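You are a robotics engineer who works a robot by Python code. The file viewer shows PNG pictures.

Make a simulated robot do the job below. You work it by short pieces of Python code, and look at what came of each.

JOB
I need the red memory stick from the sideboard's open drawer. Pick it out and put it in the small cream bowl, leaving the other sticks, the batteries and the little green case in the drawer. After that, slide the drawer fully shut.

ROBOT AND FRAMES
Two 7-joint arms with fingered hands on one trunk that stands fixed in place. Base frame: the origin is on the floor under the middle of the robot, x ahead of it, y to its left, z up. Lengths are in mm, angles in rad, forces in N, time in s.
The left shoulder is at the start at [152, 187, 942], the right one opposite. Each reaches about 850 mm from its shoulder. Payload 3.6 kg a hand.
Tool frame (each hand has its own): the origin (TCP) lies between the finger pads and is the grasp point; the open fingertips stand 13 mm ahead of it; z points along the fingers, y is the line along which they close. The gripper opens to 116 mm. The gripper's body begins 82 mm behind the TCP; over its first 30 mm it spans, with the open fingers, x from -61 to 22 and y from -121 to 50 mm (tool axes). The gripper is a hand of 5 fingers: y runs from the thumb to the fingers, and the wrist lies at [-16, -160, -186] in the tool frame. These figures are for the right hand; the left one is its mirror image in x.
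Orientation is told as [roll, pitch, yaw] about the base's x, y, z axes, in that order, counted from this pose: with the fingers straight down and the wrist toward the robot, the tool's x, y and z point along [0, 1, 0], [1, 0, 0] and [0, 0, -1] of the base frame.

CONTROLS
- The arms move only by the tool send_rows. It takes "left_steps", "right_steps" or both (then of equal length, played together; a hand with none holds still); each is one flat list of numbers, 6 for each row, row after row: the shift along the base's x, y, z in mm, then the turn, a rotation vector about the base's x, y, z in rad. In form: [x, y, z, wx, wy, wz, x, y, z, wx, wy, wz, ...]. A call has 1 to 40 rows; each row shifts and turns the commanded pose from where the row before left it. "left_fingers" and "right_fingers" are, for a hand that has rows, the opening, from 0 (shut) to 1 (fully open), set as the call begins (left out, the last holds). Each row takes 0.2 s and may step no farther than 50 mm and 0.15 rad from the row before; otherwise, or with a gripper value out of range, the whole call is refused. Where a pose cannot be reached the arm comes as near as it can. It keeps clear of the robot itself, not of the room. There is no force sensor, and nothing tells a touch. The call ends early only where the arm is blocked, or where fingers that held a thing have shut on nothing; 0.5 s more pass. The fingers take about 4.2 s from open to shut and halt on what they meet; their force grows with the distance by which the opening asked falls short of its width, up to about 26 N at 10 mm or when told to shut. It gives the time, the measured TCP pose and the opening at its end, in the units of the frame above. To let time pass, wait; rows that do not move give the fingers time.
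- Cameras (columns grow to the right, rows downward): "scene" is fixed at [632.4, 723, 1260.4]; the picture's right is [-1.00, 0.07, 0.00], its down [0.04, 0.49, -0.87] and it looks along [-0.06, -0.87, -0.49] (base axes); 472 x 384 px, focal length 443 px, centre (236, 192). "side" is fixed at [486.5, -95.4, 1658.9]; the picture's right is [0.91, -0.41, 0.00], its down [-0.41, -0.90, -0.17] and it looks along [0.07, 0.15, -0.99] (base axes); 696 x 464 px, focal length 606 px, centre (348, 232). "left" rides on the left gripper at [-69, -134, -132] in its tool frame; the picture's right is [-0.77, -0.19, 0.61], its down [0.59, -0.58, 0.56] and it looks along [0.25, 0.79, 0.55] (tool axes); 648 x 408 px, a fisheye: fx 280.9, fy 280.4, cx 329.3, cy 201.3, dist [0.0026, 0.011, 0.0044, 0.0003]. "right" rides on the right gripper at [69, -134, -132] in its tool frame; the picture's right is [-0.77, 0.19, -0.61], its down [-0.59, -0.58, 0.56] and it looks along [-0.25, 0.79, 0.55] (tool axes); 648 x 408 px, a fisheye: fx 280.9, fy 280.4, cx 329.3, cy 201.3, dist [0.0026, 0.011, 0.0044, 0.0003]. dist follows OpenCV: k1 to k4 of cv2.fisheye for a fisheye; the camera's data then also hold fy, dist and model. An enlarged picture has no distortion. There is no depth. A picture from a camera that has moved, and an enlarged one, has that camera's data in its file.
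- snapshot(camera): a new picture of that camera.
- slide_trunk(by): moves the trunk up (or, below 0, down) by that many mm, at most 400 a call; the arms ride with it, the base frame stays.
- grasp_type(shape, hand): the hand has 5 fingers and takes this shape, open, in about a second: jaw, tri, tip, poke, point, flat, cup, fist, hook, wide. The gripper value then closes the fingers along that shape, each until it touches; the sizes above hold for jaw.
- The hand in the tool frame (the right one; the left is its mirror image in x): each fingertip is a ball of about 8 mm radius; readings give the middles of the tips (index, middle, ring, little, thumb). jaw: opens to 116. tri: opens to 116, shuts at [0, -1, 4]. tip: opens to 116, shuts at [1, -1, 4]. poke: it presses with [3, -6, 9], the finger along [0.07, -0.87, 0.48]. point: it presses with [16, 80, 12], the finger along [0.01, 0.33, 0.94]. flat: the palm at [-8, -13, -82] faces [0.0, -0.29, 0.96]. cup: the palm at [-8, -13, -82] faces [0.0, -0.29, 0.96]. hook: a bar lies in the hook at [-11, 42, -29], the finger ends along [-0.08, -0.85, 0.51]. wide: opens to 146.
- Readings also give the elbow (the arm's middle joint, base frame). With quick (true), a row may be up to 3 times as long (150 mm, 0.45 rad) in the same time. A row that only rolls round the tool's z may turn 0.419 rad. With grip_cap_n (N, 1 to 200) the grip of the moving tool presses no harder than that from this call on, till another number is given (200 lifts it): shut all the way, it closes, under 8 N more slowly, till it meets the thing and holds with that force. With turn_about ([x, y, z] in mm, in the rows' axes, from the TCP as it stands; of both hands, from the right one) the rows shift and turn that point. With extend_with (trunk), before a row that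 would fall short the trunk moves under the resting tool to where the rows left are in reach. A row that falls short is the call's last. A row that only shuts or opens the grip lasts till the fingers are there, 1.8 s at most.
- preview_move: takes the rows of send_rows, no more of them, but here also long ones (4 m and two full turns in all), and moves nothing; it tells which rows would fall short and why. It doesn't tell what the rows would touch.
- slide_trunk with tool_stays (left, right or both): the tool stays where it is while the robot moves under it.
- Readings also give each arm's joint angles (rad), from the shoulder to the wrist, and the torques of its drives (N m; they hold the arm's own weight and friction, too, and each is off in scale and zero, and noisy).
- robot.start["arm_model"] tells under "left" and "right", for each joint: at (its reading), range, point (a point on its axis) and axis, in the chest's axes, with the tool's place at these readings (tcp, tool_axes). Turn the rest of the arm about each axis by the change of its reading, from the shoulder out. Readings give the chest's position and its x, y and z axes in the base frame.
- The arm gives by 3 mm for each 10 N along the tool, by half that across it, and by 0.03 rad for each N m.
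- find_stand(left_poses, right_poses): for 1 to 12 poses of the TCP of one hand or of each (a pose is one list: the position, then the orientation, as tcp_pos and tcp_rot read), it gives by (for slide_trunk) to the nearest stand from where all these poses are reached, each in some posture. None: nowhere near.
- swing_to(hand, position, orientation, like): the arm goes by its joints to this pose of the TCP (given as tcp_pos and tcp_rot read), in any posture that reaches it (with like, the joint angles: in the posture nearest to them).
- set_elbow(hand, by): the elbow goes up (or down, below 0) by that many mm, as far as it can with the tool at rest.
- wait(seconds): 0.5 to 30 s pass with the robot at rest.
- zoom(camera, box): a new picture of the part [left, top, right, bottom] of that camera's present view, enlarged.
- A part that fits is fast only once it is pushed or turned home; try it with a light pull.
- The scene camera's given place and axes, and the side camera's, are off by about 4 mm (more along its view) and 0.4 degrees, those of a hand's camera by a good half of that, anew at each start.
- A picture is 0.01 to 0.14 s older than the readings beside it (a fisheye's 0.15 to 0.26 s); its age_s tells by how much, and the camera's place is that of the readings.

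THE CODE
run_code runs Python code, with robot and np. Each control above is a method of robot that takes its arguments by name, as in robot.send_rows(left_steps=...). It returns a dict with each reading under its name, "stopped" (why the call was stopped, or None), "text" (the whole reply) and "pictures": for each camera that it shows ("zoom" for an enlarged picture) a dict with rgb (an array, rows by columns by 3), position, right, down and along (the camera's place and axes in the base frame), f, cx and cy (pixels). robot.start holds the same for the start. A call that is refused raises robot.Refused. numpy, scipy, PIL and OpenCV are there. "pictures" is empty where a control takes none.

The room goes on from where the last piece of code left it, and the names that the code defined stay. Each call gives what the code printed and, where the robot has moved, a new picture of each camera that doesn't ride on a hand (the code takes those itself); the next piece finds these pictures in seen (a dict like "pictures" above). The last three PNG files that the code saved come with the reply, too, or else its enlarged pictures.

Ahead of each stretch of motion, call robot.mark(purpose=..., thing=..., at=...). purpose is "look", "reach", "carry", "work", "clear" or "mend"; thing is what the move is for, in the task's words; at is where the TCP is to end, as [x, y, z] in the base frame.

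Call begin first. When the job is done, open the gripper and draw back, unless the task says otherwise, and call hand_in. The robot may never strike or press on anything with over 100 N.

Request:
begin()

```text
The code runs in /workdir/runs/start0.
time_s: 0.0
left_tcp_pos: [530.9, 227.1, 989.2]
left_tcp_rot: [-0.001, 0.0, 0.0]
left_grip_width: 115.8
left_shape: jaw
left_fingertips: [[-9.5, 65.5, 5.0], [10.0, 66.4, 5.3], [28.2, 66.7, -0.4], [43.4, 66.6, -20.0], [-0.2, -67.4, 4.2]]
left_joint angles: [1.452, 1.332, -0.003, 2.201, 1.353, -2.004, 0.939]
left_joint torques: [9.82, 7.56, 6.19, -2.12, -1.04, 0.84, -0.01]
left_elbow: [335.0, 441.9, 966.6]
right_tcp_pos: [478.7, -250.5, 1060.8]
right_tcp_rot: [0.0, 0.001, -0.002]
right_grip_width: 115.7
right_shape: jaw
right_fingertips: [[9.1, 65.6, 5.6], [-10.4, 65.8, 5.2], [-28.6, 65.5, 0.0], [-43.2, 65.6, -20.5], [0.4, -67.2, 3.6]]
right_joint angles: [1.716, 1.63, -0.148, 2.093, 1.649, -1.923, 0.913]
right_joint torques: [8.08, 3.82, 3.55, -2.77, -1.03, 0.82, -0.04]
right_elbow: [270.2, -467.2, 1039.7]
trunk travel left (down, up): [-133.0, 629.0]
chest position: [108.8, -0.3, 940.7]
chest axes: [[0.9318, -0.0004, -0.363], [0.0004, 1.0, 0.0], [0.363, -0.0002, 0.9318]]
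at 0 s; pictures: scene, side
```

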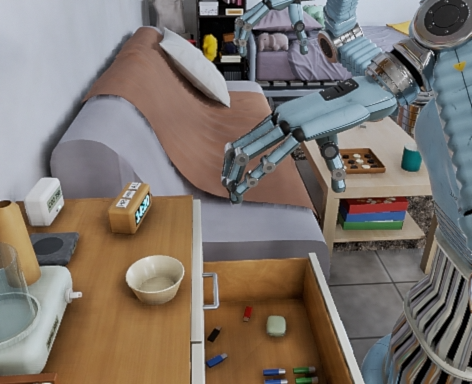

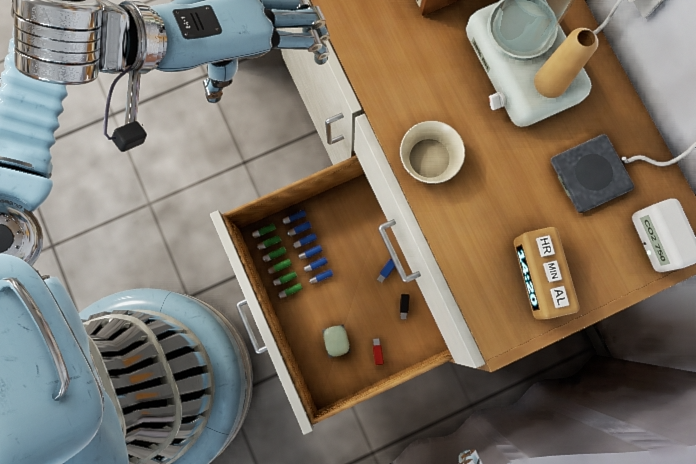

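```python
import numpy as np, json
from PIL import Image
print({k:(v if k not in('pictures','text') else None) for k,v in robot.start.items()})
for k,p in robot.start['pictures'].items():
    print(k,{a:b for a,b in p.items() if a!='rgb'})
z1=robot.zoom(camera='side',box=[200,130,520,450])
z2=robot.zoom(camera='scene',box=[110,220,370,384])
z3=robot.zoom(camera='side',box=[320,285,430,395])
for z in (z1,z2,z3):
    p=z['pictures']['zoom'];print(p['rgb'].shape,{a:b for a,b in p.items() if a!='rgb'})
```

```text
{'stopped': None, 'text': None, 'time_s': 0.0, 'left_tcp_pos': [530.9, 227.1, 989.2], 'left_tcp_rot': [-0.001, 0.0, 0.0], 'left_grip_width': 115.8, 'left_shape': 'jaw', 'left_fingertips': [[-9.5, 65.5, 5.0], [10.0, 66.4, 5.3], [28.2, 66.7, -0.4], [43.4, 66.6, -20.0], [-0.2, -67.4, 4.2]], 'left_joint angles': [1.452, 1.332, -0.003, 2.201, 1.353, -2.004, 0.939], 'left_joint torques': [9.82, 7.56, 6.19, -2.12, -1.04, 0.84, -0.01], 'left_elbow': [335.0, 441.9, 966.6], 'right_tcp_pos': [478.7, -250.5, 1060.8], 'right_tcp_rot': [0.0, 0.001, -0.002], 'right_grip_width': 115.7, 'right_shape': 'jaw', 'right_fingertips': [[9.1, 65.6, 5.6], [-10.4, 65.8, 5.2], [-28.6, 65.5, 0.0], [-43.2, 65.6, -20.5], [0.4, -67.2, 3.6]], 'right_joint angles': [1.716, 1.63, -0.148, 2.093, 1.649, -1.923, 0.913], 'right_joint torques': [8.08, 3.82, 3.55, -2.77, -1.03, 0.82, -0.04], 'right_elbow': [270.2, -467.2, 1039.7], 'trunk travel left (down, up)': [-133.0, 629.0], 'chest position': [108.8, -0.3, 940.7], 'chest axes': [[0.9318, -0.0004, -0.363], [0.0004, 1.0, 0.0], [0.363, -0.0002, 0.9318]], 'pictures': None, 'arm_model': {'left': {'at': [1.45281, 1.33256, -0.00367, 2.20173, 1.35228, -2.00399, 0.93951], 'range': [[-1.15192, 2.96706], [-0.40143, 2.56563], [-2.56563, 2.56563], [0.03491, 2.51327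], [-2.86234, 2.86234], [-2.00713, 2.00713], [-3.00197, 3.00197]], 'point': [[19.6, 124.6, 0.0], [39.5, 187.4, 17.0], [87.2, 265.8, 35.3], [201.9, 440.3, 105.9], [197.2, 387.4, 186.7], [157.4, 243.9, 313.9], [208.9, 243.9, 294.4]], 'axis': [[0.0001, -0.9553, -0.2955], [0.1172, -0.2935, 0.9488], [-0.509, -0.8381, -0.1963], [0.8523, -0.4589, -0.2511], [0.2031, 0.7327, -0.6496], [-0.2859, -0.5901, -0.755], [-0.9353, 0.0002, 0.3539]], 'slides': [False, False, False, False, False, False, False], 'tcp': [374.2, 227.6, 198.3], 'tool_axes': [[0.0003, 1.0, 0.0], [0.9319, -0.0002, 0.3628], [0.3628, -0.0001, -0.9319]]}, 'right': {'at': [1.71514, 1.62961, -0.14783, 2.0923, 1.64899, -1.92265, 0.91211], 'range': [[-1.15192, 2.96706], [-0.40143, 2.56563], [-2.56563, 2.56563], [0.03491, 2.51327], [-2.86234, 2.86234], [-2.00713, 2.00713], [-3.00197, 3.00197]], 'point': [[19.6, -124.6, 0.0], [39.5, -185.8, 22.0], [61.6, -271.7, 51.9], [113.1, -462.5, 149.3], [108.1, -412.5, 231.9], [84.9, -267.1, 361.1], [136.3, -267.1, 341.6]], 'axis': [[-0.0001, -0.9553, 0.2955], [0.1442, -0.2925, -0.9453], [0.2361, -0.9176, 0.3199], [-0.9717, -0.2234, 0.0766], [-0.1187, 0.7424, 0.6594], [0.2795, -0.6123, 0.7396], [0.9353, -0.0004, -0.3538]], 'slides': [False, False, False, False, False, False, False], 'tcp': [301.7, -251.0, 245.6], 'tool_axes': [[0.0004, 1.0, 0.0001], [0.9318, -0.0004, 0.363], [0.363, -0.0001, -0.9318]]}}}
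scene {'position': array([ 632.4,  723. , 1260.4]), 'right': array([-0.9974,  0.0722,  0.    ]), 'down': array([ 0.0355,  0.4899, -0.8711]), 'along': array([-0.0629, -0.8688, -0.4912]), 'f': 443.4, 'cx': 236.0, 'cy': 192.0, 'age_s': 0.025}
right {'position': array([ 347.7, -181.5, 1191. ]), 'right': array([ 0.1854, -0.7696,  0.611 ]), 'down': array([-0.5777, -0.5884, -0.5658]), 'along': array([ 0.7949, -0.248 , -0.5537]), 'f': 280.9, 'cx': 329.3, 'cy': 201.3, 'fy': 280.4, 'dist': array([0.0026, 0.011 , 0.0044, 0.0003]), 'model': 'fisheye', 'age_s': 0.171}
left {'position': array([ 394.9,  157.3, 1120.9]), 'right': array([-0.1875, -0.7696, -0.6104]), 'down': array([-0.5768,  0.5893, -0.5658]), 'along': array([ 0.795 ,  0.246 , -0.5544]), 'f': 280.9, 'cx': 329.3, 'cy': 201.3, 'fy': 280.4, 'dist': array([0.0026, 0.011 , 0.0044, 0.0003]), 'model': 'fisheye', 'age_s': 0.194}
side {'position': array([ 486.5,  -95.4, 1658.9]), 'right': array([ 0.9101, -0.4144,  0.    ]), 'down': array([-0.4084, -0.8969, -0.1696]), 'along': array([ 0.0703,  0.1543, -0.9855]), 'f': 605.7, 'cx': 348.0, 'cy': 232.0, 'age_s': 0.031}
(464, 696, 3) {'position': array([ 486.5,  -95.4, 1658.9]), 'right': array([ 0.9101, -0.4144,  0.    ]), 'down': array([-0.4084, -0.8969, -0.1696]), 'along': array([ 0.0703,  0.1543, -0.9855]), 'f': 878.3, 'cx': 330.6, 'cy': 147.9, 'age_s': 0.031}
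(384, 472, 3) {'position': array([ 632.4,  723. , 1260.4]), 'right': array([-0.9974,  0.0722,  0.    ]), 'down': array([ 0.0355,  0.4899, -0.8711]), 'along': array([-0.0629, -0.8688, -0.4912]), 'f': 804.9, 'cx': 228.7, 'cy': 35.4, 'age_s': 0.025}
(464, 696, 3) {'position': array([ 486.5,  -95.4, 1658.9]), 'right': array([ 0.9101, -0.4144,  0.    ]), 'down': array([-0.4084, -0.8969, -0.1696]), 'along': array([ 0.0703,  0.1543, -0.9855]), 'f': 2555.1, 'cx': 234.1, 'cy': -223.6, 'age_s': 0.031}
at 0 s; pictures: 002_zoom.png, 003_zoom.png, 004_zoom.png
```

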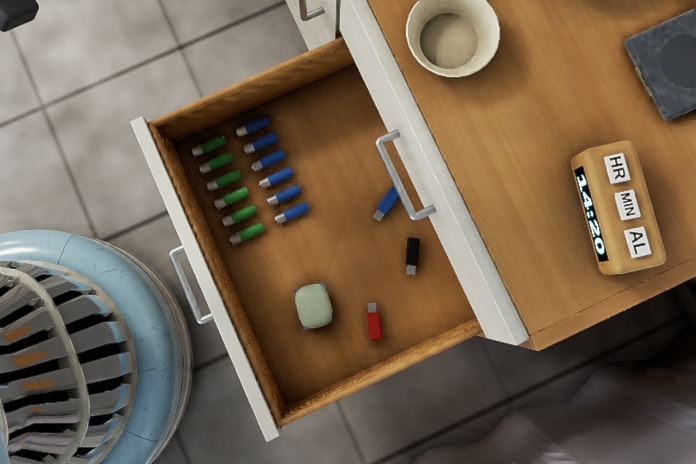

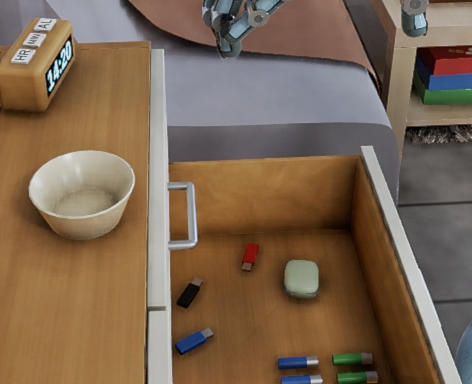

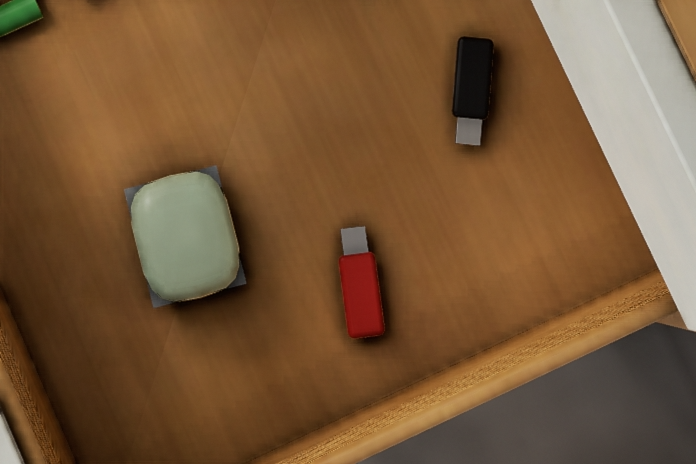

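```python
def ray(p,u,v):
    if p.get('model')=='fisheye':
        import cv2
        K=np.array([[p['f'],0,p['cx']],[0,p['fy'],p['cy']],[0,0,1.]])
        x,y=cv2.fisheye.undistortPoints(np.array([[[u,v]]],float),K,np.array(p['dist'],float))[0,0]
    else:
        x=(u-p['cx'])/p['f'];y=(v-p['cy'])/p['f']
    d=x*np.array(p['right'])+y*np.array(p['down'])+np.array(p['along'])
    return np.array(p['position'],float),d/np.linalg.norm(d)
def tri(*obs):
    A=np.zeros((3,3));b=np.zeros(3);R=[]
    for p,u,v in obs:
        o,d=ray(p,u,v);M=np.eye(3)-np.outer(d,d);A+=M;b+=M@o;R.append((o,M))
    X=np.linalg.solve(A,b)
    return X.round(1),[round(float(np.linalg.norm(M@(X-o))),1) for o,M in R]
def onz(p,u,v,z):
    o,d=ray(p,u,v);return (o+d*(z-o[2])/d[2]).round(1)
def proj(p,X):
    d=np.array(X,float)-p['position'];c=np.array([d@p['right'],d@p['down'],d@p['along']])
    if p.get('model')=='fisheye':
        r=np.hypot(c[0],c[1]);t=np.arctan2(r,c[2]);k=p['dist'];td=t*(1+k[0]*t**2+k[1]*t**4+k[2]*t**6+k[3]*t**8)
        return np.array([p['cx']+p['f']*td*c[0]/r,p['cy']+p['fy']*td*c[1]/r])
    return np.array([p['cx']+p['f']*c[0]/c[2],p['cy']+p['f']*c[1]/c[2]])
def Z(cam,box):
    return robot.zoom(camera=cam,box=box)['pictures']['zoom']
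S0=robot.start['pictures']['side'];C0=robot.start['pictures']['scene']
sA=z1['pictures']['zoom'];cA=z2['pictures']['zoom'];sB=z3['pictures']['zoom']
cB=Z('scene',[200,280,300,361])
cC=Z('scene',[270,240,400,384])
cD=Z('scene',[115,235,225,325])
```

```text
at 0 s; pictures: 005_zoom.png, 006_zoom.png, 007_zoom.png
```

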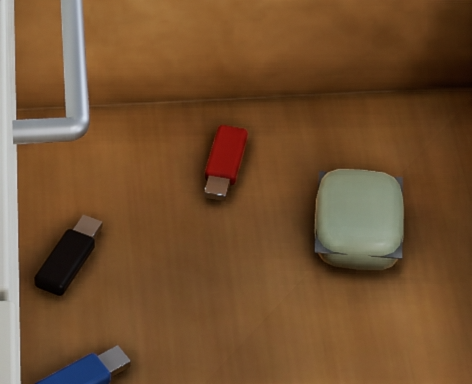

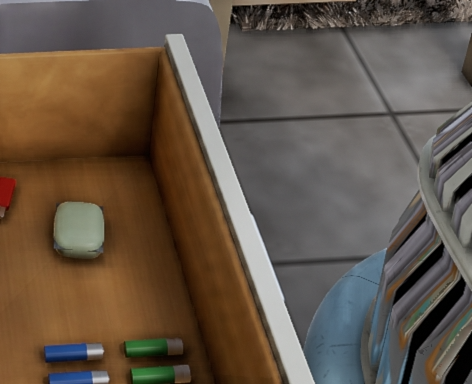

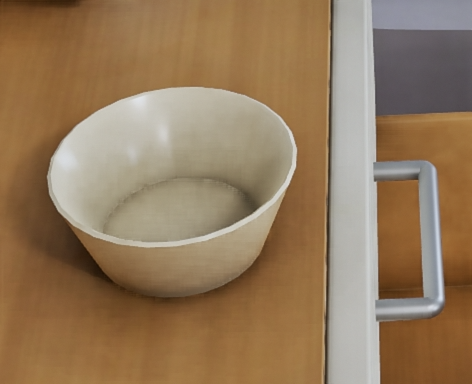

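```python
for k in('left','right'):
    Image.fromarray(robot.start['pictures'][k]['rgb']).resize((1296,816),Image.LANCZOS).save(k+'0.png')
```

```text
at 0 s; pictures: left0.png, right0.png
```

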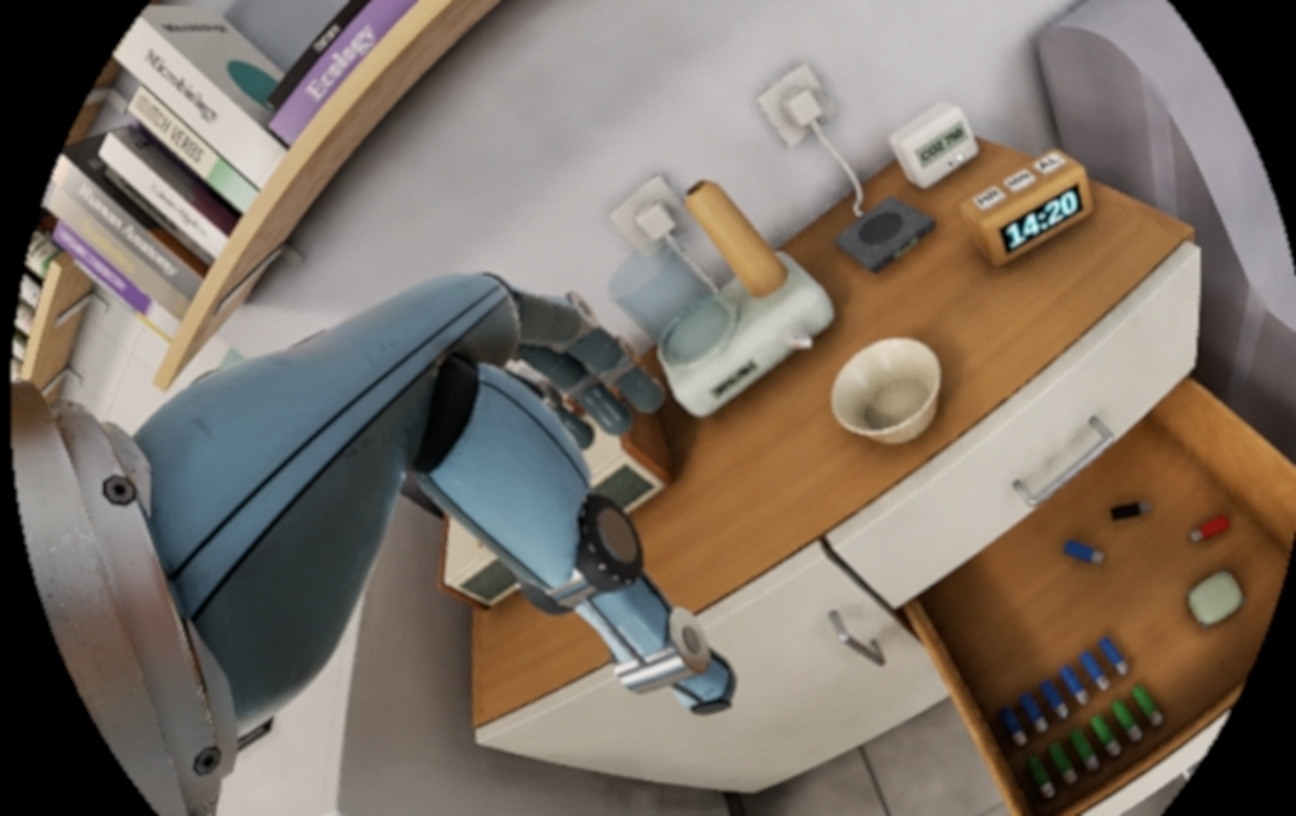

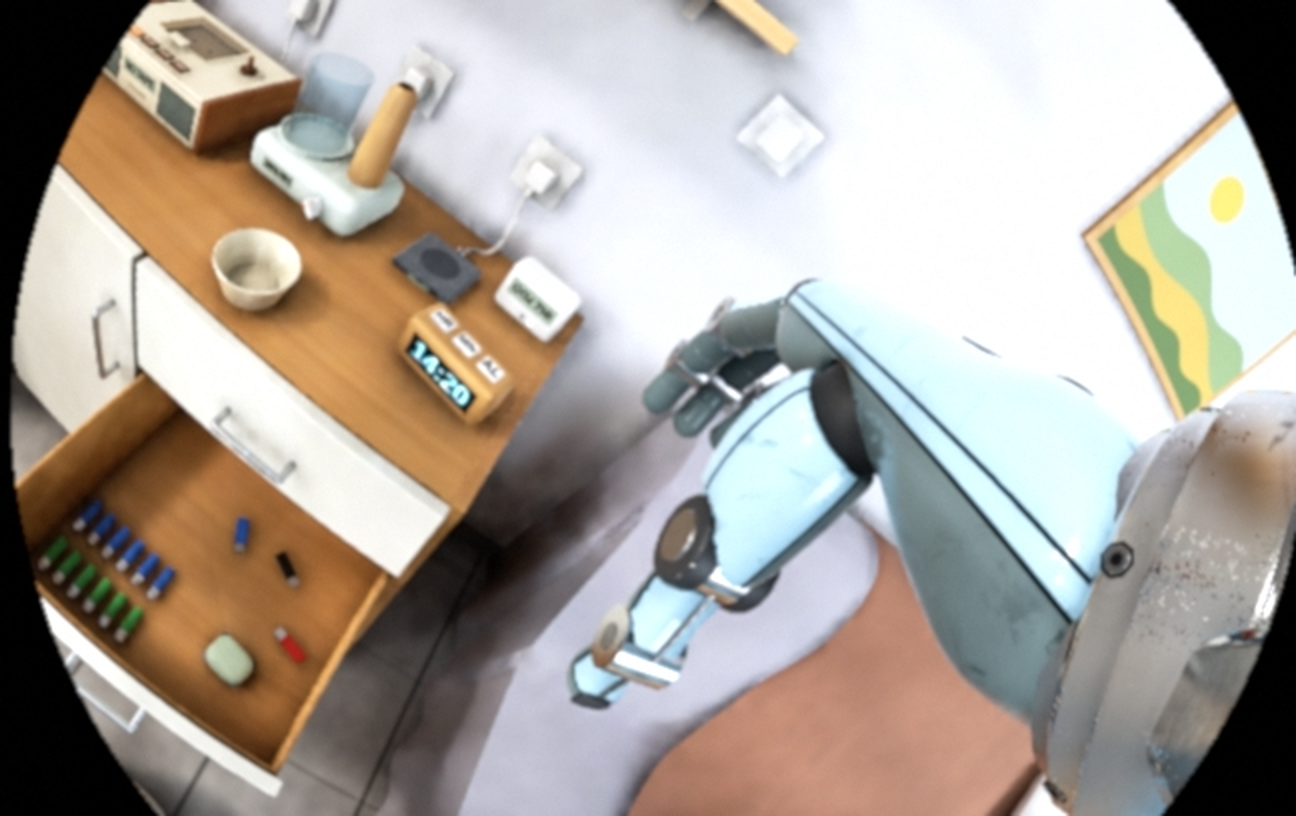

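```python
L0=robot.start['pictures']['left'];R0=robot.start['pictures']['right']
print('red centre top',tri((sB,362,295),(cB,227,151)), tri((sB,362,295),(cB,227,151),(R0,292/2,649/2),(L0,1213/2,527/2)))
print('red plug end',tri((sB,353,227),(cB,215,194)))
print('red back',tri((sB,367,337),(cB,233,127)))
print('black',tri((sB,473,77),(cB,65,258)))
print('case',tri((sB,185,236),(cB,360,208)))
print('front top right corner outer',tri((sA,266,441),(cC,182,34)))
print('front top right corner inner',tri((sA,279,435),(cC,165,35)))
print('top drawer front right corner outer',tri((sA,519,345),(cA,164,49)))
print('top corner',tri((sA,538,350),(cA,151,41)))
print('upper handle right',tri((sA,414,216),(cD,428,169)))
print('upper handle left',tri((sA,379,142),(cD,435,308)))
print('bowl',tri((sA,453,31),(cD,172,163)))
print('floor corner',onz(cC,150,155,560),onz(cC,150,155,540))
sC=Z('side',[195,195,335,445])
sD=Z('side',[340,100,490,200])
sE=Z('side',[295,320,505,445])
```

```text
red centre top (array([ 531.7, -156.4,  389.7]), [4.2, 4.2]) (array([ 533.1, -151.3,  396.9]), [7.2, 3.6, 4.3, 1.3])
red plug end (array([ 541.5, -125. ,  388.6]), [4.2, 4.2])
red back (array([ 525.9, -175.6,  389.2]), [4.7, 4.7])
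black (array([626.4, -83.2, 389.9]), [4.4, 4.4])
case (array([465. , -95. , 403.2]), [4.1, 4.1])
front top right corner outer (array([ 346.7, -220.3,  530. ]), [4.3, 4.3])
front top right corner inner (array([ 364.1, -220.5,  529.6]), [4.3, 4.3])
top drawer front right corner outer (array([ 650. , -221.8,  708.2]), [2.0, 2.0])
top corner (array([ 666.1, -234. ,  714.1]), [3.2, 3.2])
upper handle right (array([620.4, -48.2, 614.4]), [3.1, 3.1])
upper handle left (array([620.4,  50.6, 611.8]), [2.9, 2.9])
bowl (array([726.6, 107.6, 753.9]), [3.6, 3.6])
floor corner [427.6 -18.4 560. ] [421.8 -39.6 540. ]
at 0 s; pictures: 008_zoom.png, 009_zoom.png, 010_zoom.png
```

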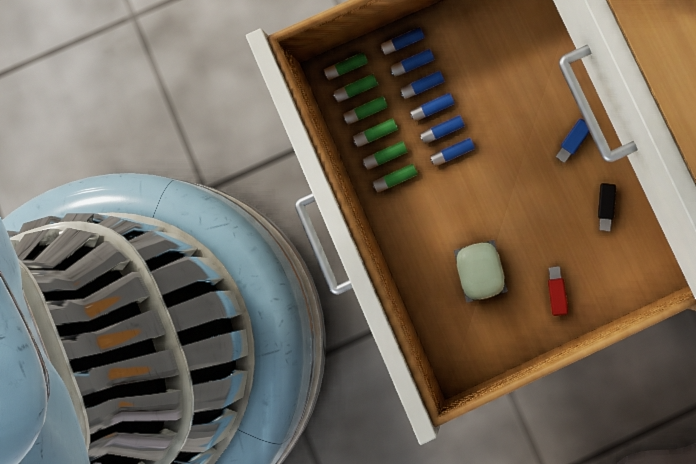

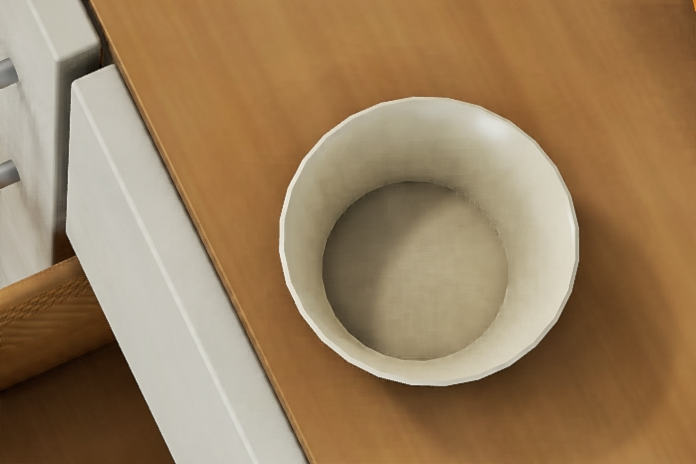

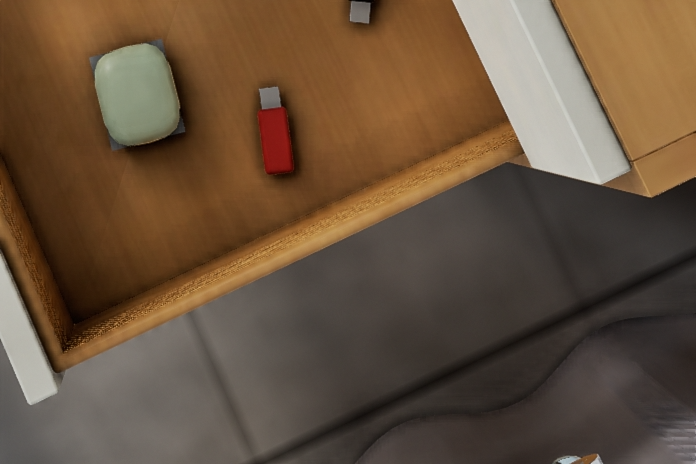

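```python
sH=Z('side',[0,0,340,170])
cH=Z('scene',[210,0,472,215])
rA=Z('right',[70,240,210,400])
print({a:b for a,b in rA.items() if a!='rgb'})
from scipy.spatial.transform import Rotation as Rot
T0=np.array([[0,1,0],[1,0,0],[0,0,-1.]]).T
def Rm(rpy): return Rot.from_euler('xyz',rpy).as_matrix()@T0
def rpy(R): return Rot.from_matrix(R@T0.T).as_euler('xyz')
st=robot.start
PL=np.array(st['left_tcp_pos']);RL=Rm(st['left_tcp_rot'])
for n,t in zip(['i','m','r','l','t','wrist','cam'],st['left_fingertips']+[[16,-160,-186],[-69,-134,-132]]):
    X=PL+RL@t;print(n,X.round(),proj(sH,X).round(),proj(cH,X).round())
```

```text
{'position': array([ 347.7, -181.5, 1191. ]), 'right': array([ 0.1854, -0.7696,  0.611 ]), 'down': array([-0.5777, -0.5884, -0.5658]), 'along': array([ 0.7949, -0.248 , -0.5537]), 'f': 324.5, 'cx': 695.8, 'cy': -48.1, 'age_s': 0.171}
i [596. 218. 984.] [661. 112.] [ 50. 332.]
m [597. 237. 984.] [649.  83.] [ 50. 345.]
r [598. 255. 990.] [636.  51.] [ 52. 351.]
l [ 598.  271. 1009.] [623.  11.] [ 54. 337.]
t [463. 227. 985.] [443. 187.] [233. 330.]
wrist [ 371.  243. 1175.] [128.  59.] [428.  59.]
cam [ 397.  158. 1121.] [301. 255.] [318. 117.]
at 0 s; pictures: 011_zoom.png, 012_zoom.png, 013_zoom.png
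```

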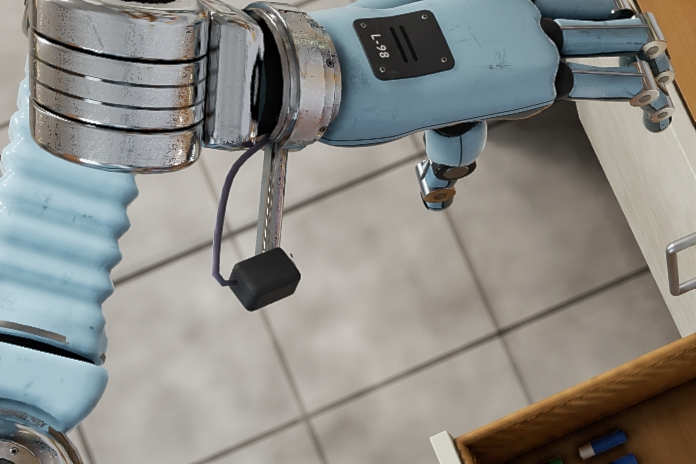

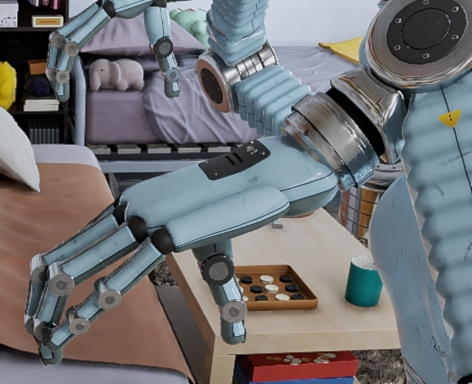

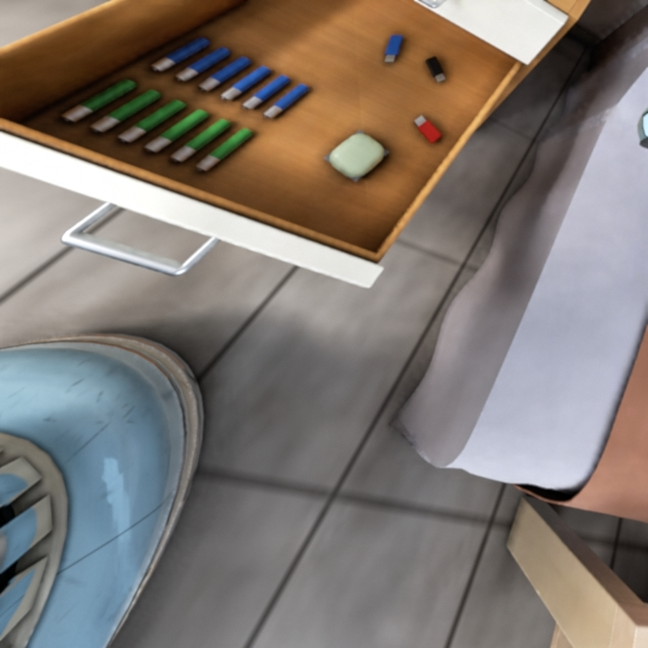

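```python
rB=Z('right',[100,250,170,345])
lB=Z('left',[525,240,630,320])
rC=Z('right',[55,105,245,300])
```

```text
at 0 s; pictures: 014_zoom.png, 015_zoom.png, 016_zoom.png
```

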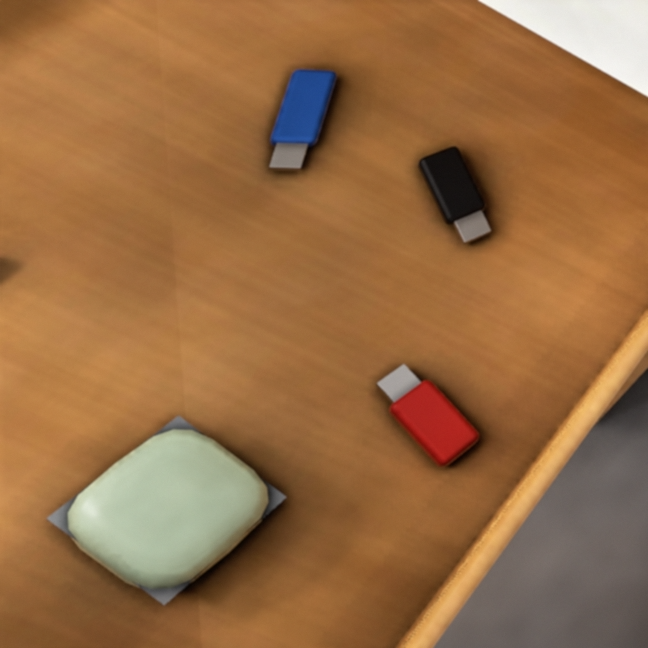

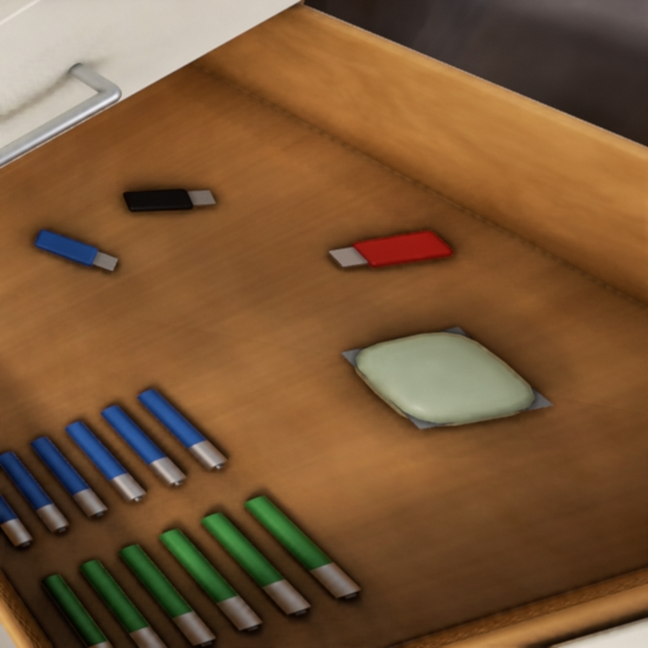

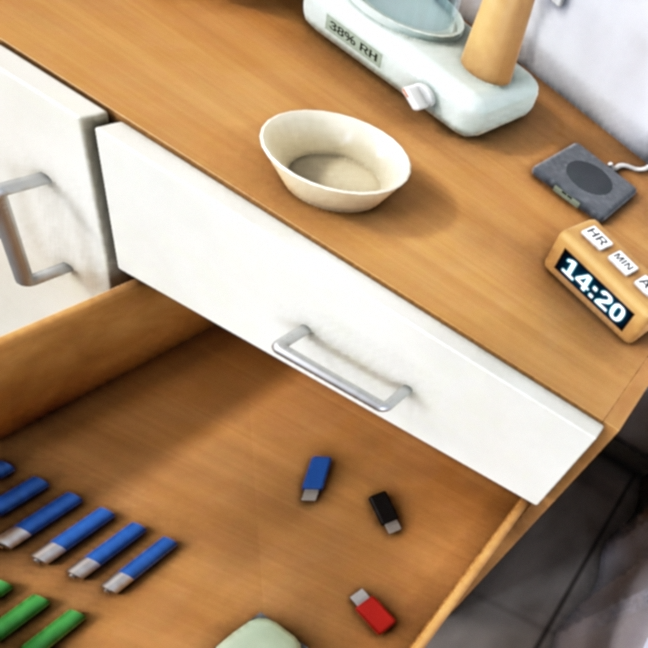

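```python
from scipy.optimize import least_squares
for p in (S0,sA,sB,sC,sD,sE,sH): p['cam']='side'
for p in (C0,cA,cB,cC,cD,cH): p['cam']='scene'
for p in (R0,rA,rB,rC): p['cam']='right'
for p in (L0,lB): p['cam']='left'
OBS={
'red_plugA':[(sB,341,228.5),(cB,225,193),(rB,377,383),(lB,342,267)],  # -x corner
'red_plugB':[(sB,365,226),(cB,205,191),(rB,403,364),(lB,329,251)],
'red_top':[(sB,362,295),(cB,227,151),(rB,436,421),(lB,404,246)],
'blk_plug':[(sB,468.5,144.5),(cB,92,218),(rB,478,237),(lB,213.5,197)],
'case_a':[(sB,124,189),(cB,403,258),(rB,48,518),(lB,419,430)],
'case_b':[(sB,217,165),(cB,313.5,252),(rB,179,415),(lB,341,353)],
'case_c':[(sB,246,283),(cB,321,172),(rB,287,497),(lB,460,327)],
'case_d':[(sB,154,308),(cB,402,177),(rB,164,605),(lB,553,405)],
'front_out':[(sE,28,405),(cC,182,34),(rA,369,288)],
'front_in':[(sE,55,394),(cC,165,35),(rA,383,267)],
'up_R':[(sE,600,184),(cA,164,49),(rC,603,428),(L0,1201/2,249/2)],
'up_L':[(sD,72,82),(rC,95,128)],
'up_Rlow':[(sE,530,164),(rC,535,505)],
'top_corner':[(sE,651,197),(cA,151,41),(rC,618,430)],
'uh_R':[(sC,609,158),(cD,428,169),(rC,384,407),(lB,113,93)],
'uh_L':[(sC,564,61),(cD,435,308),(rC,277,346)],
'h_R':[(sC,334,291),(rA,177,271)],
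'h_L':[(sC,299,204),(rA,69,237)],
}
cams=['side','scene','right','left']
def adj(p,c):
    q=dict(p);B=np.array([p['right'],p['down'],p['along']]).T
    B2=B@Rot.from_rotvec(c[3:]).as_matrix()
    q['right'],q['down'],q['along']=B2.T;q['position']=np.array(p['position'])+B@c[:3];return q
def BA(OBS,extra=None,verbose=True):
    names=list(OBS);X0=np.array([tri(*OBS[n])[0] for n in names])
    def res(v):
        C=v[:24].reshape(4,6);X=v[24:].reshape(-1,3);r=[]
        for i,c in enumerate(cams):
            s=1 if i<2 else .55
            r+=list(C[i,:3]/(np.array([2.5,2.5,4])*s))+list(C[i,3:]/(0.0045*s))
        for n,x in zip(names,X):
            for p,u,w in OBS[n]:
                r+=list((proj(adj(p,C[cams.index(p['cam'])]),x)-[u,w])/1.3)
        if extra: r+=extra(dict(zip(names,X)),dict(zip(cams,C)))
        return np.array(r)
    s=least_squares(res,np.r_[np.zeros(24),X0.ravel()],x_scale='jac',loss='soft_l1',f_scale=2)
    cov=np.linalg.inv(s.jac.T@s.jac);sd=np.sqrt(np.diag(cov))[24:].reshape(-1,3)
    C=dict(zip(cams,s.x[:24].reshape(4,6)));X=dict(zip(names,s.x[24:].reshape(-1,3)))
    if verbose:
        for c in cams: print(c,C[c][:3].round(1),np.degrees(C[c][3:]).round(2))
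        for n,d in zip(names,sd): print(n,X[n].round(1),d.round(1),[round(float(np.linalg.norm(proj(adj(p,C[p['cam']]),X[n])-[u,w])),1) for p,u,w in OBS[n]])
    return C,X
def ex(X,C):
    return [(X['up_R'][2]-X['up_L'][2])/1.,(X['uh_R'][2]-X['uh_L'][2])/1.,(X['h_R'][2]-X['h_L'][2])/.5,(X['up_R'][0]-X['up_Rlow'][0])/1.,(X['up_R'][1]-X['up_Rlow'][1])/1.,(X['h_R'][1]-X['uh_R'][1])/2.,(X['h_L'][1]-X['uh_L'][1])/2.]
CC,XX=BA(OBS,ex)
A=lambda p:adj(p,CC[p['cam']])
```

```text
side [ 2.2 -3.4  3.5] [0.2  0.01 0.01]
scene [-1.2 -1.5 -0.3] [ 0.21  0.25 -0.12]
right [ 0.1  0.7 -3.9] [ 0.18 -0.01 -0.1 ]
left [0.4 0.1 0.6] [ 0.03 -0.04  0.08]
red_plugA [ 536.3 -115.4  406.6] [2.1 1.9 4.9] [0.2, 1.4, 1.4, 1.6]
red_plugB [ 547.3 -119.   405.9] [2.1 1.9 4.9] [0.6, 0.5, 1.1, 0.6]
red_top [ 532.2 -148.3  407. ] [2.1 2.  4.9] [0.6, 0.9, 0.5, 2.3]
blk_plug [ 609.7 -104.8  404.6] [2.3 1.9 4.8] [0.1, 1.5, 0.9, 0.1]
case_a [449.4 -55.3 415.1] [1.9 1.7 4.8] [0.2, 1.5, 1.2, 1.5]
case_b [494.6 -63.3 414.7] [2.  1.8 4.7] [0.2, 0.8, 0.6, 0.8]
case_c [ 484.  -120.   415.5] [2.  1.9 4.9] [0.8, 1.7, 0.8, 1.2]
case_d [ 439.2 -111.9  415.9] [1.9 1.9 4.8] [0.7, 0.2, 0.7, 0.3]
front_out [ 349.5 -212.1  544. ] [1.9 2.1 4.7] [0.2, 0.3, 0.5]
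front_in [ 365.6 -212.8  543.6] [1.9 2.1 4.7] [1.4, 1.3, 1.9]
up_R [ 648.1 -212.3  722. ] [2.2 2.  3.4] [1.5, 1.2, 10.3, 1.4]
up_L [647.3 222.6 721.6] [2.2 2.1 3.5] [0.6, 1.3]
up_Rlow [ 648.1 -211.1  542.5] [2.3 2.1 5.4] [1.3, 1.0]
top_corner [ 665.4 -227.1  724. ] [2.3 2.  3.5] [0.4, 0.5, 0.8]
uh_R [620.3 -43.4 624.9] [2.1 1.6 3.3] [1.1, 1.0, 0.1, 1.0]
uh_L [620.3  55.6 624.2] [2.  1.6 3.3] [1.0, 1.2, 0.5]
h_R [320.5 -42.3 464.8] [2.1 1.9 7.3] [1.1, 1.5]
h_L [322.1  54.5 464.8] [2.1 2.1 7.3] [0.3, 0.7]
at 0 s; pictures: none, as the robot has not moved
```

```python
OBS['up_R']=[o for o in OBS['up_R'] if o[0] is not rC]
CC,XX=BA(OBS,ex,False)
for n in('red_top','front_out','top_corner','h_R'):print(n,XX[n].round(1))
def line2(p,a,b,q,c,d):
    # intersect rays of p with the plane through q's line
    o,d1=ray(q,*c);_,d2=ray(q,*d);n=np.cross(d1,d2);out=[]
    for uv in(a,b):
        o2,e=ray(p,*uv);out.append((o2+e*((o-o2)@n)/(e@n)).round(1))
    return out
print('wall top outer',line2(A(sE),(62,373),(523,153),A(cC),(0,53),(163,47)))
print('wall top inner',line2(A(sE),(63,354),(513,134),A(cC),(0,58),(163,52)))
print('wall bottom inner',line2(A(sE),(73,325),(506,120),A(cB),(90,105),(470,88)))
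print('front wall inner top',onz(A(sE),63,354,530),onz(A(sE),0,215,530))
print('front left',onz(A(sC),246,35,544),onz(A(sC),261,28,544))
print('bowl rim centre',tri((A(sD),429,241),(A(cD),172,163),(A(rC),335,152)))
print('bowl floor centre',tri((A(sD),415,270),(A(cD),180,226)))
zr=765
print([onz(A(sD),u,v,zr) for u,v in[(279,241),(579,241),(429,97),(429,386)]])
print([onz(A(sB),u,v,407) for u,v in[(339,256),(374,252),(385,335),(349,339)]])
for hand in('left','right'):
  for o in ([0,0,-.3],[-.2,0,-.3],[-.35,0,-.3],[0,0,-.6]):
    r=robot.find_stand(**{hand+'_poses':[[532,-148,410]+o,[532,-148,600]+o]})
    print(hand,o,r['text'])
  r=robot.find_stand(**{hand+'_poses':[[726,110,750,0,0,0]]});print(r['text'])
```

```text
red_top [ 532.5 -148.9  404.8]
front_out [ 349.3 -212.7  542.1]
top_corner [ 665.6 -227.6  723.1]
h_R [320.2 -42.6 462.4]
wall top outer [array([ 371.4, -206.3,  531.9]), array([ 648. , -204.9,  535.5])]
wall top inner [array([ 375.9, -197.4,  532.6]), array([ 647.1, -193.2,  538.6])]
wall bottom inner [array([ 374.6, -197.2,  396.9]), array([ 666.5, -196.3,  399.9])]
front wall inner top [ 375.7 -197.7  530. ] [ 374.1 -116.5  530. ]
front left [350.5 223.2 544. ] [367.1 223.6 544. ]
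bowl rim centre (array([725.2, 111.2, 761.2]), [1.4, 1.8, 2.3])
bowl floor centre (array([725.9, 110.1, 727.5]), [0.7, 0.7])
[array([679.2, 129.5, 765. ]), array([769.1,  88.5, 765. ]), array([745.9, 153.8, 765. ]), array([702.6,  64.7, 765. ])]
[array([ 530.2, -127.4,  407. ]), array([ 546.3, -132.7,  407. ]), array([ 534.6, -170.2,  407. ]), array([ 518.1, -164.8,  407. ])]
left [0, 0, -0.3] by: -100.0
left [-0.2, 0, -0.3] by: -100.0
left [-0.35, 0, -0.3] by: 0.0
left [0, 0, -0.6] by: 0.0
by: 0.0
right [0, 0, -0.3] by: 0.0
right [-0.2, 0, -0.3] by: 0.0
right [-0.35, 0, -0.3] by: 0.0
right [0, 0, -0.6] by: 0.0
by: -100.0
at 0 s; pictures: scene, side
```

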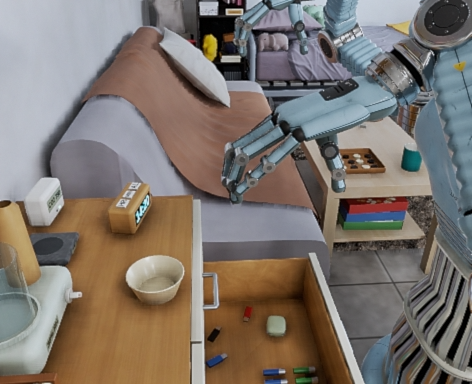

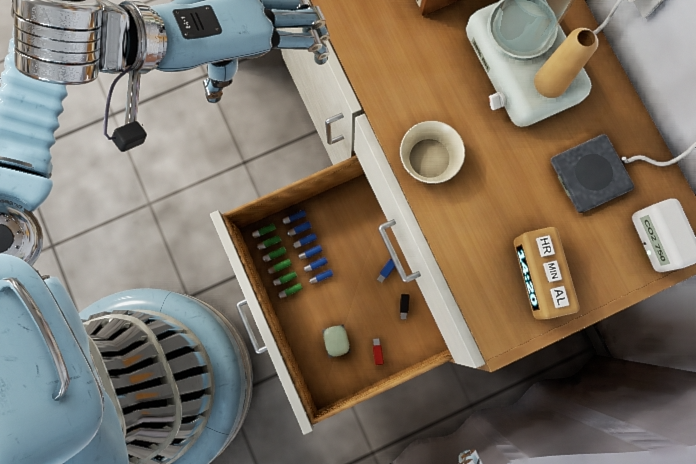

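```python
from scipy.spatial.transform import RotationSpline
from scipy.interpolate import PchipInterpolator
def make_rows(P0,R0_,wps,step=32,rstep=0.10,nmin=3,ease=True):
    Ps=[np.array(P0,float)]+[np.array(w[0],float) for w in wps];Rs=[R0_]+[w[1] for w in wps]
    t=[0]
    for i in range(1,len(Ps)):
        t.append(t[-1]+max(np.linalg.norm(Ps[i]-Ps[i-1])/step,Rot.from_matrix(Rs[i]@Rs[i-1].T).magnitude()/rstep,1e-3))
    t=np.array(t);rv=np.array([Rot.from_matrix(R@R0_.T).as_rotvec() for R in Rs])
    fp=PchipInterpolator(t,np.array(Ps));fr=PchipInterpolator(t,rv)
    n=max(nmin,int(np.ceil(t[-1]))+(2 if ease else 0))
    while True:
        w=np.ones(n)
        if ease:
            k=min(3,n//2)
            for j in range(k): w[j]=w[-1-j]=(j+1)/(k+1)
        s=np.r_[0,np.cumsum(w)]/w.sum()*t[-1]
        P=fp(s);R=[Rot.from_rotvec(v).as_matrix()@R0_ for v in fr(s)]
        rows=np.array([np.r_[P[i+1]-P[i],Rot.from_matrix(R[i+1]@R[i].T).as_rotvec()] for i in range(n)])
        if np.linalg.norm(rows[:,:3],axis=1).max()<48 and np.linalg.norm(rows[:,3:],axis=1).max()<.145: return rows,P,R
        n+=1
def flat(rows): return [float(x) for x in np.array(rows).ravel()]
AM=robot.start['arm_model']
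def fk(r,hand='left',q=None):
    m=AM[hand];q=np.array(r[hand+'_joint angles']) if q is None else q
    pts=np.array(m['point'],float);ax=np.array(m['axis'],float);tcp=np.array(m['tcp'],float);TA=np.array(m['tool_axes'],float).T
    for i in range(7):
        Q=Rot.from_rotvec(ax[i]/np.linalg.norm(ax[i])*(q[i]-m['at'][i])).as_matrix();o=pts[i].copy()
        pts[i+1:]=(pts[i+1:]-o)@Q.T+o;ax[i+1:]=ax[i+1:]@Q.T;tcp=Q@(tcp-o)+o;TA=Q@TA
    B=np.array(r['chest axes']).T;c=np.array(r['chest position'])
    return pts@B.T+c,ax@B.T,B@tcp+c,B@TA
print(fk(st)[2],fk(st)[0][5])
RG=Rm([-.38,0,-.43])
for n,t in dict(wrist=[16,-160,-186],cam=[-69,-134,-132],camback=[-76,-156,-147],flange=[16,-119,-149]).items():
    X=np.array([533,-147,409])+RG@t;print(n,X.round(),round(np.hypot(X[0]-375,X[2]-533)),round(np.hypot(X[0]-366,X[2]-542)))
rows,P,R=make_rows(PL,RL,[([530,-60,760],Rm([-.28,0,-.33])),([533,-140,590],RG),([533,-147,409],RG)])
print(len(rows));pv=robot.preview_move(left_steps=flat(rows));print({k:v for k,v in pv.items() if k!='pictures'})
```

```text
[529.55316029 227.0700772  989.41709131] [ 369.75155788  243.67120633 1176.01921382]
wrist [423.  -4. 576.] 64 66
cam [ 405. -105.  557.] 38 42
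camback [385. -97. 574.] 42 37
flange [454. -34. 541.] 80 88
26
{'stopped': None, 'text': 'every row is in reach\nleft fingertips at the last pose, as now bent (base frame): [[588.0, -183.0, 408.0], [595.0, -167.0, 401.0], [603.0, -150.0, 399.0], [612.0, -130.0, 411.0], [470.0, -120.0, 405.0]]', 'every row is in reach': '', 'left fingertips at the last pose, as now bent (base frame)': [[588.0, -183.0, 408.0], [595.0, -167.0, 401.0], [603.0, -150.0, 399.0], [612.0, -130.0, 411.0], [470.0, -120.0, 405.0]]}
at 0 s; pictures: scene, side
```

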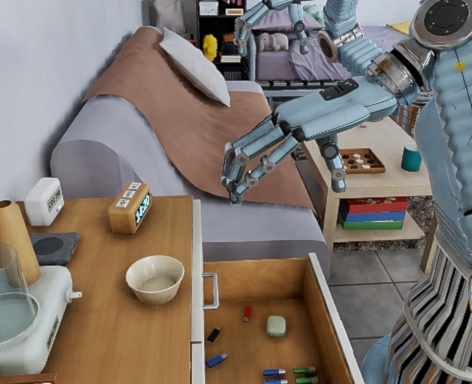

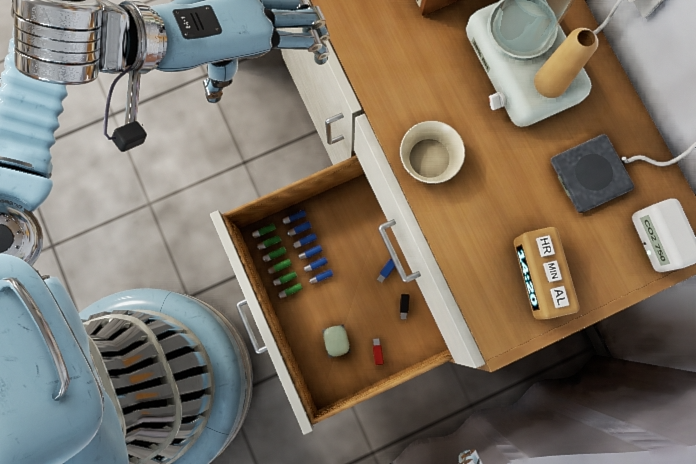

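```python
def show(r,hand='left'):
    print('stopped',r['stopped'],'t',r.get('time_s'))
    for k in r:
        if k.startswith(hand) or k.startswith('chest pos'): print(k,r[k])
robot.mark(purpose='reach',thing='red memory stick',at=[533,-147,409])
r=robot.grasp_type(shape='tip',hand='left');show(r)
cmdP,cmdR=PL.copy(),RL.copy()
def go(wps,fingers=None,step=36,rstep=.1,nmin=3,ease=True,**kw):
    global cmdP,cmdR,last
    rows,P,R=make_rows(cmdP,cmdR,wps,step,rstep,nmin,ease)
    if fingers is not None: kw['left_fingers']=fingers
    last=robot.send_rows(left_steps=flat(rows),**kw)
    cmdP,cmdR=P[-1].copy(),R[-1].copy()
    print('rows',len(rows),'cmd',cmdP.round(1),rpy(cmdR).round(3));show(last);return last
r=go([([528,-50,770],Rm([-.27,0,-.32])),([533,-138,560],RG)],fingers=0.31,step=40)
print(r['text'][-400:], list(r['pictures']))
l1=robot.snapshot(camera='left')['pictures']['left'];l1['cam']='left'
Image.fromarray(l1['rgb']).resize((1296,816),Image.LANCZOS).save('l1.png')
```

```text
stopped None t 0.9
left_tcp_pos [530.7, 227.4, 989.3]
left_tcp_rot [-0.001, 0.0, 0.0]
left_grip_width 106.6
left_shape tip
left_fingertips [[0.1, 65.6, 3.5], [9.3, -19.8, -38.7], [28.0, -26.2, -46.7], [37.3, -28.2, -52.3], [-0.2, -67.4, 4.2]]
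left_joint angles [1.454, 1.332, -0.003, 2.203, 1.353, -2.005, 0.941]
left_joint torques [9.3, 7.65, 5.64, -1.97, -1.05, 0.84, -0.06]
left_elbow [335.0, 441.9, 966.6]
chest position [108.8, -0.2, 940.8]
rows 17 cmd [ 533. -138.  560.] [-0.38  0.   -0.43]
stopped None t 5.2
left_tcp_pos [531.2, -136.5, 558.6]
left_tcp_rot [-0.375, 0.002, -0.426]
left_grip_width 38.7
left_shape tip
left_fingertips [[0.1, 26.0, 3.8], [9.0, -19.8, -40.3], [24.6, -26.8, -50.3], [37.1, -29.7, -59.7], [-0.3, -28.0, 5.4]]
left_joint angles [1.035, 0.572, -1.112, 1.93, 0.194, -0.972, 1.335]
left_joint torques [11.19, 2.55, 7.02, 5.15, -0.92, 0.79, -0.06]
left_elbow [353.0, 288.1, 723.4]
left joints allow a turn about the tool's z of [1.745, -1.222]
chest position [108.8, -0.4, 940.7]
int angles: [1.714, 1.63, -0.148, 2.093, 1.648, -1.922, 0.911]
right_joint torques: [7.66, 4.36, 3.55, -2.79, -1.03, 0.84, -0.04]
right_elbow: [268.8, -460.7, 1039.0]
left joints allow a turn about the tool's z of: [1.745, -1.222]
trunk travel left (down, up): [-133.0, 629.0]
chest position: [108.8, -0.4, 940.7]
chest axes: [[0.9317, 0.0001, -0.3632], [0.0, 1.0, 0.0002], [0.3632, -0.0002, 0.9317]] []
at 5 s; pictures: scene, side, l1.png
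```

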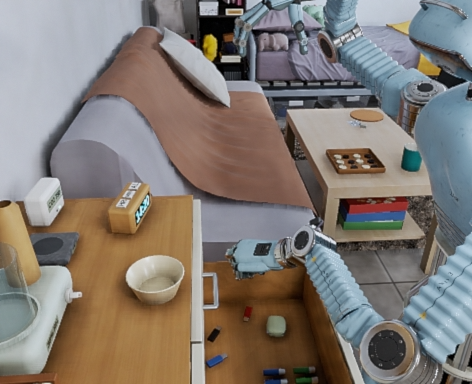

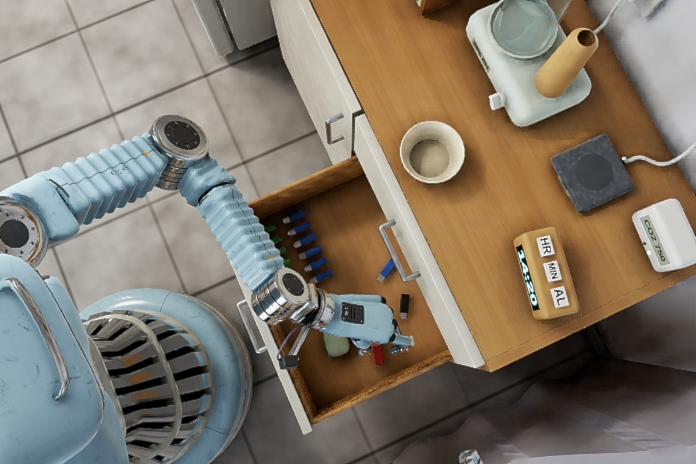

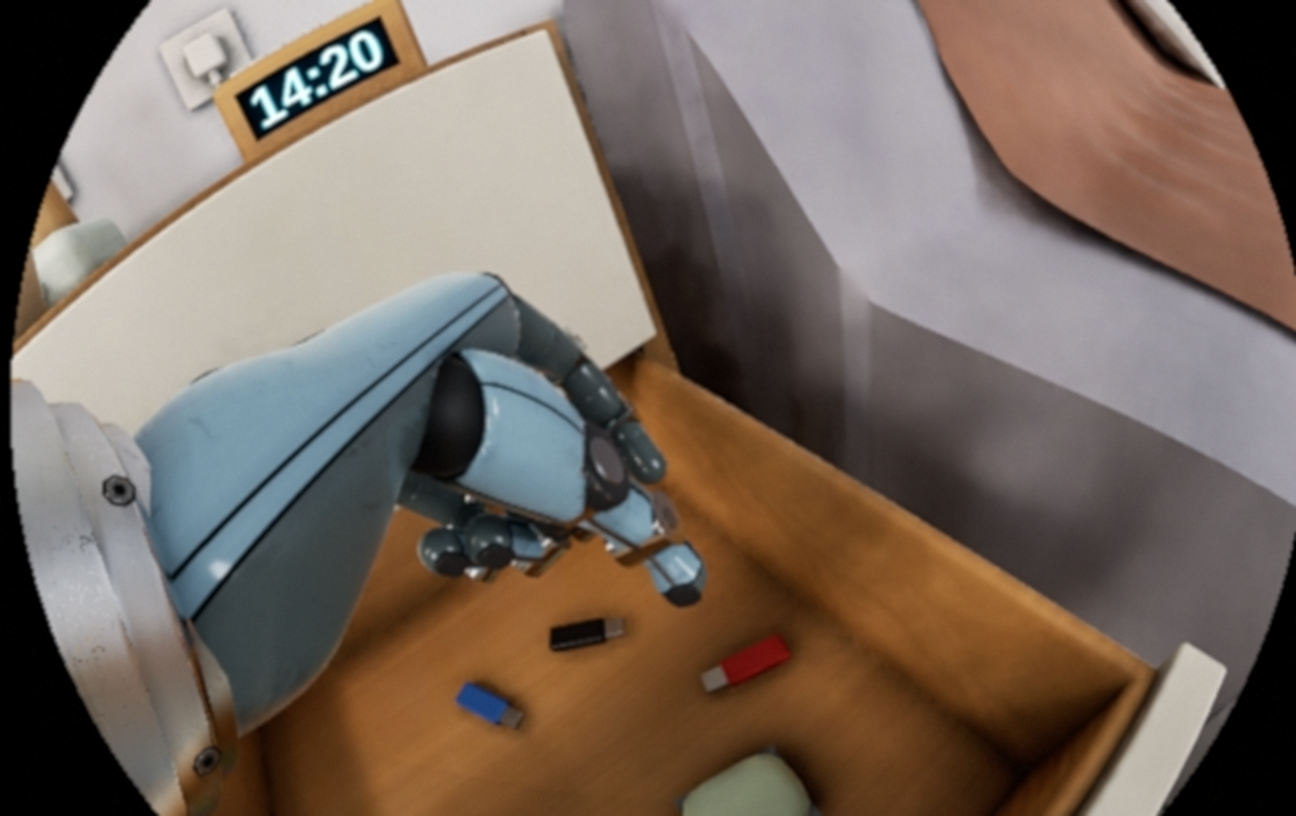

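```python
l1a=Z('left',[335,300,410,365]);l1a['cam']='left'
c1a=Z('scene',[220,235,330,325]);c1a['cam']='scene'
s1a=Z('side',[315,295,435,375]);s1a['cam']='side'
r1=r
for n in('red_plugA','red_plugB','red_top'):print(n,proj(A(l1a),XX[n]).round(1))
for n in('front_out','front_in','up_R','up_Rlow','blk_plug','case_c'):print(n,(2*proj(A(l1),XX[n])).round(1))
def tips(r,hand='left'):
    return np.array(r[hand+'_tcp_pos'])+np.array(r[hand+'_fingertips'])@Rm(r[hand+'_tcp_rot']).T
for X in tips(r)[[0,4]]: print(X.round(1),proj(A(c1a),X).round(1),proj(A(s1a),X).round(1),(2*proj(A(l1),X)).round(1))
```

```text
red_plugA [153.7 397.7]
red_plugB [125.5 321.3]
red_top [344.  253.1]
front_out [1228.7  664.8]
front_in [1188.3  638.2]
up_R [548.2  26. ]
up_Rlow [658.8 338. ]
blk_plug [625.2 621.9]
case_c [773.2 742. ]
[ 554.3 -148.4  555. ] [ 88.7 139.6] [455.7 330.1] [658.  465.3]
[ 504.8 -127.   553.7] [177.2 161. ] [280.1 333.6] [692.9 574.6]
at 5 s; pictures: 034_zoom.png, 035_zoom.png, 036_zoom.png
```

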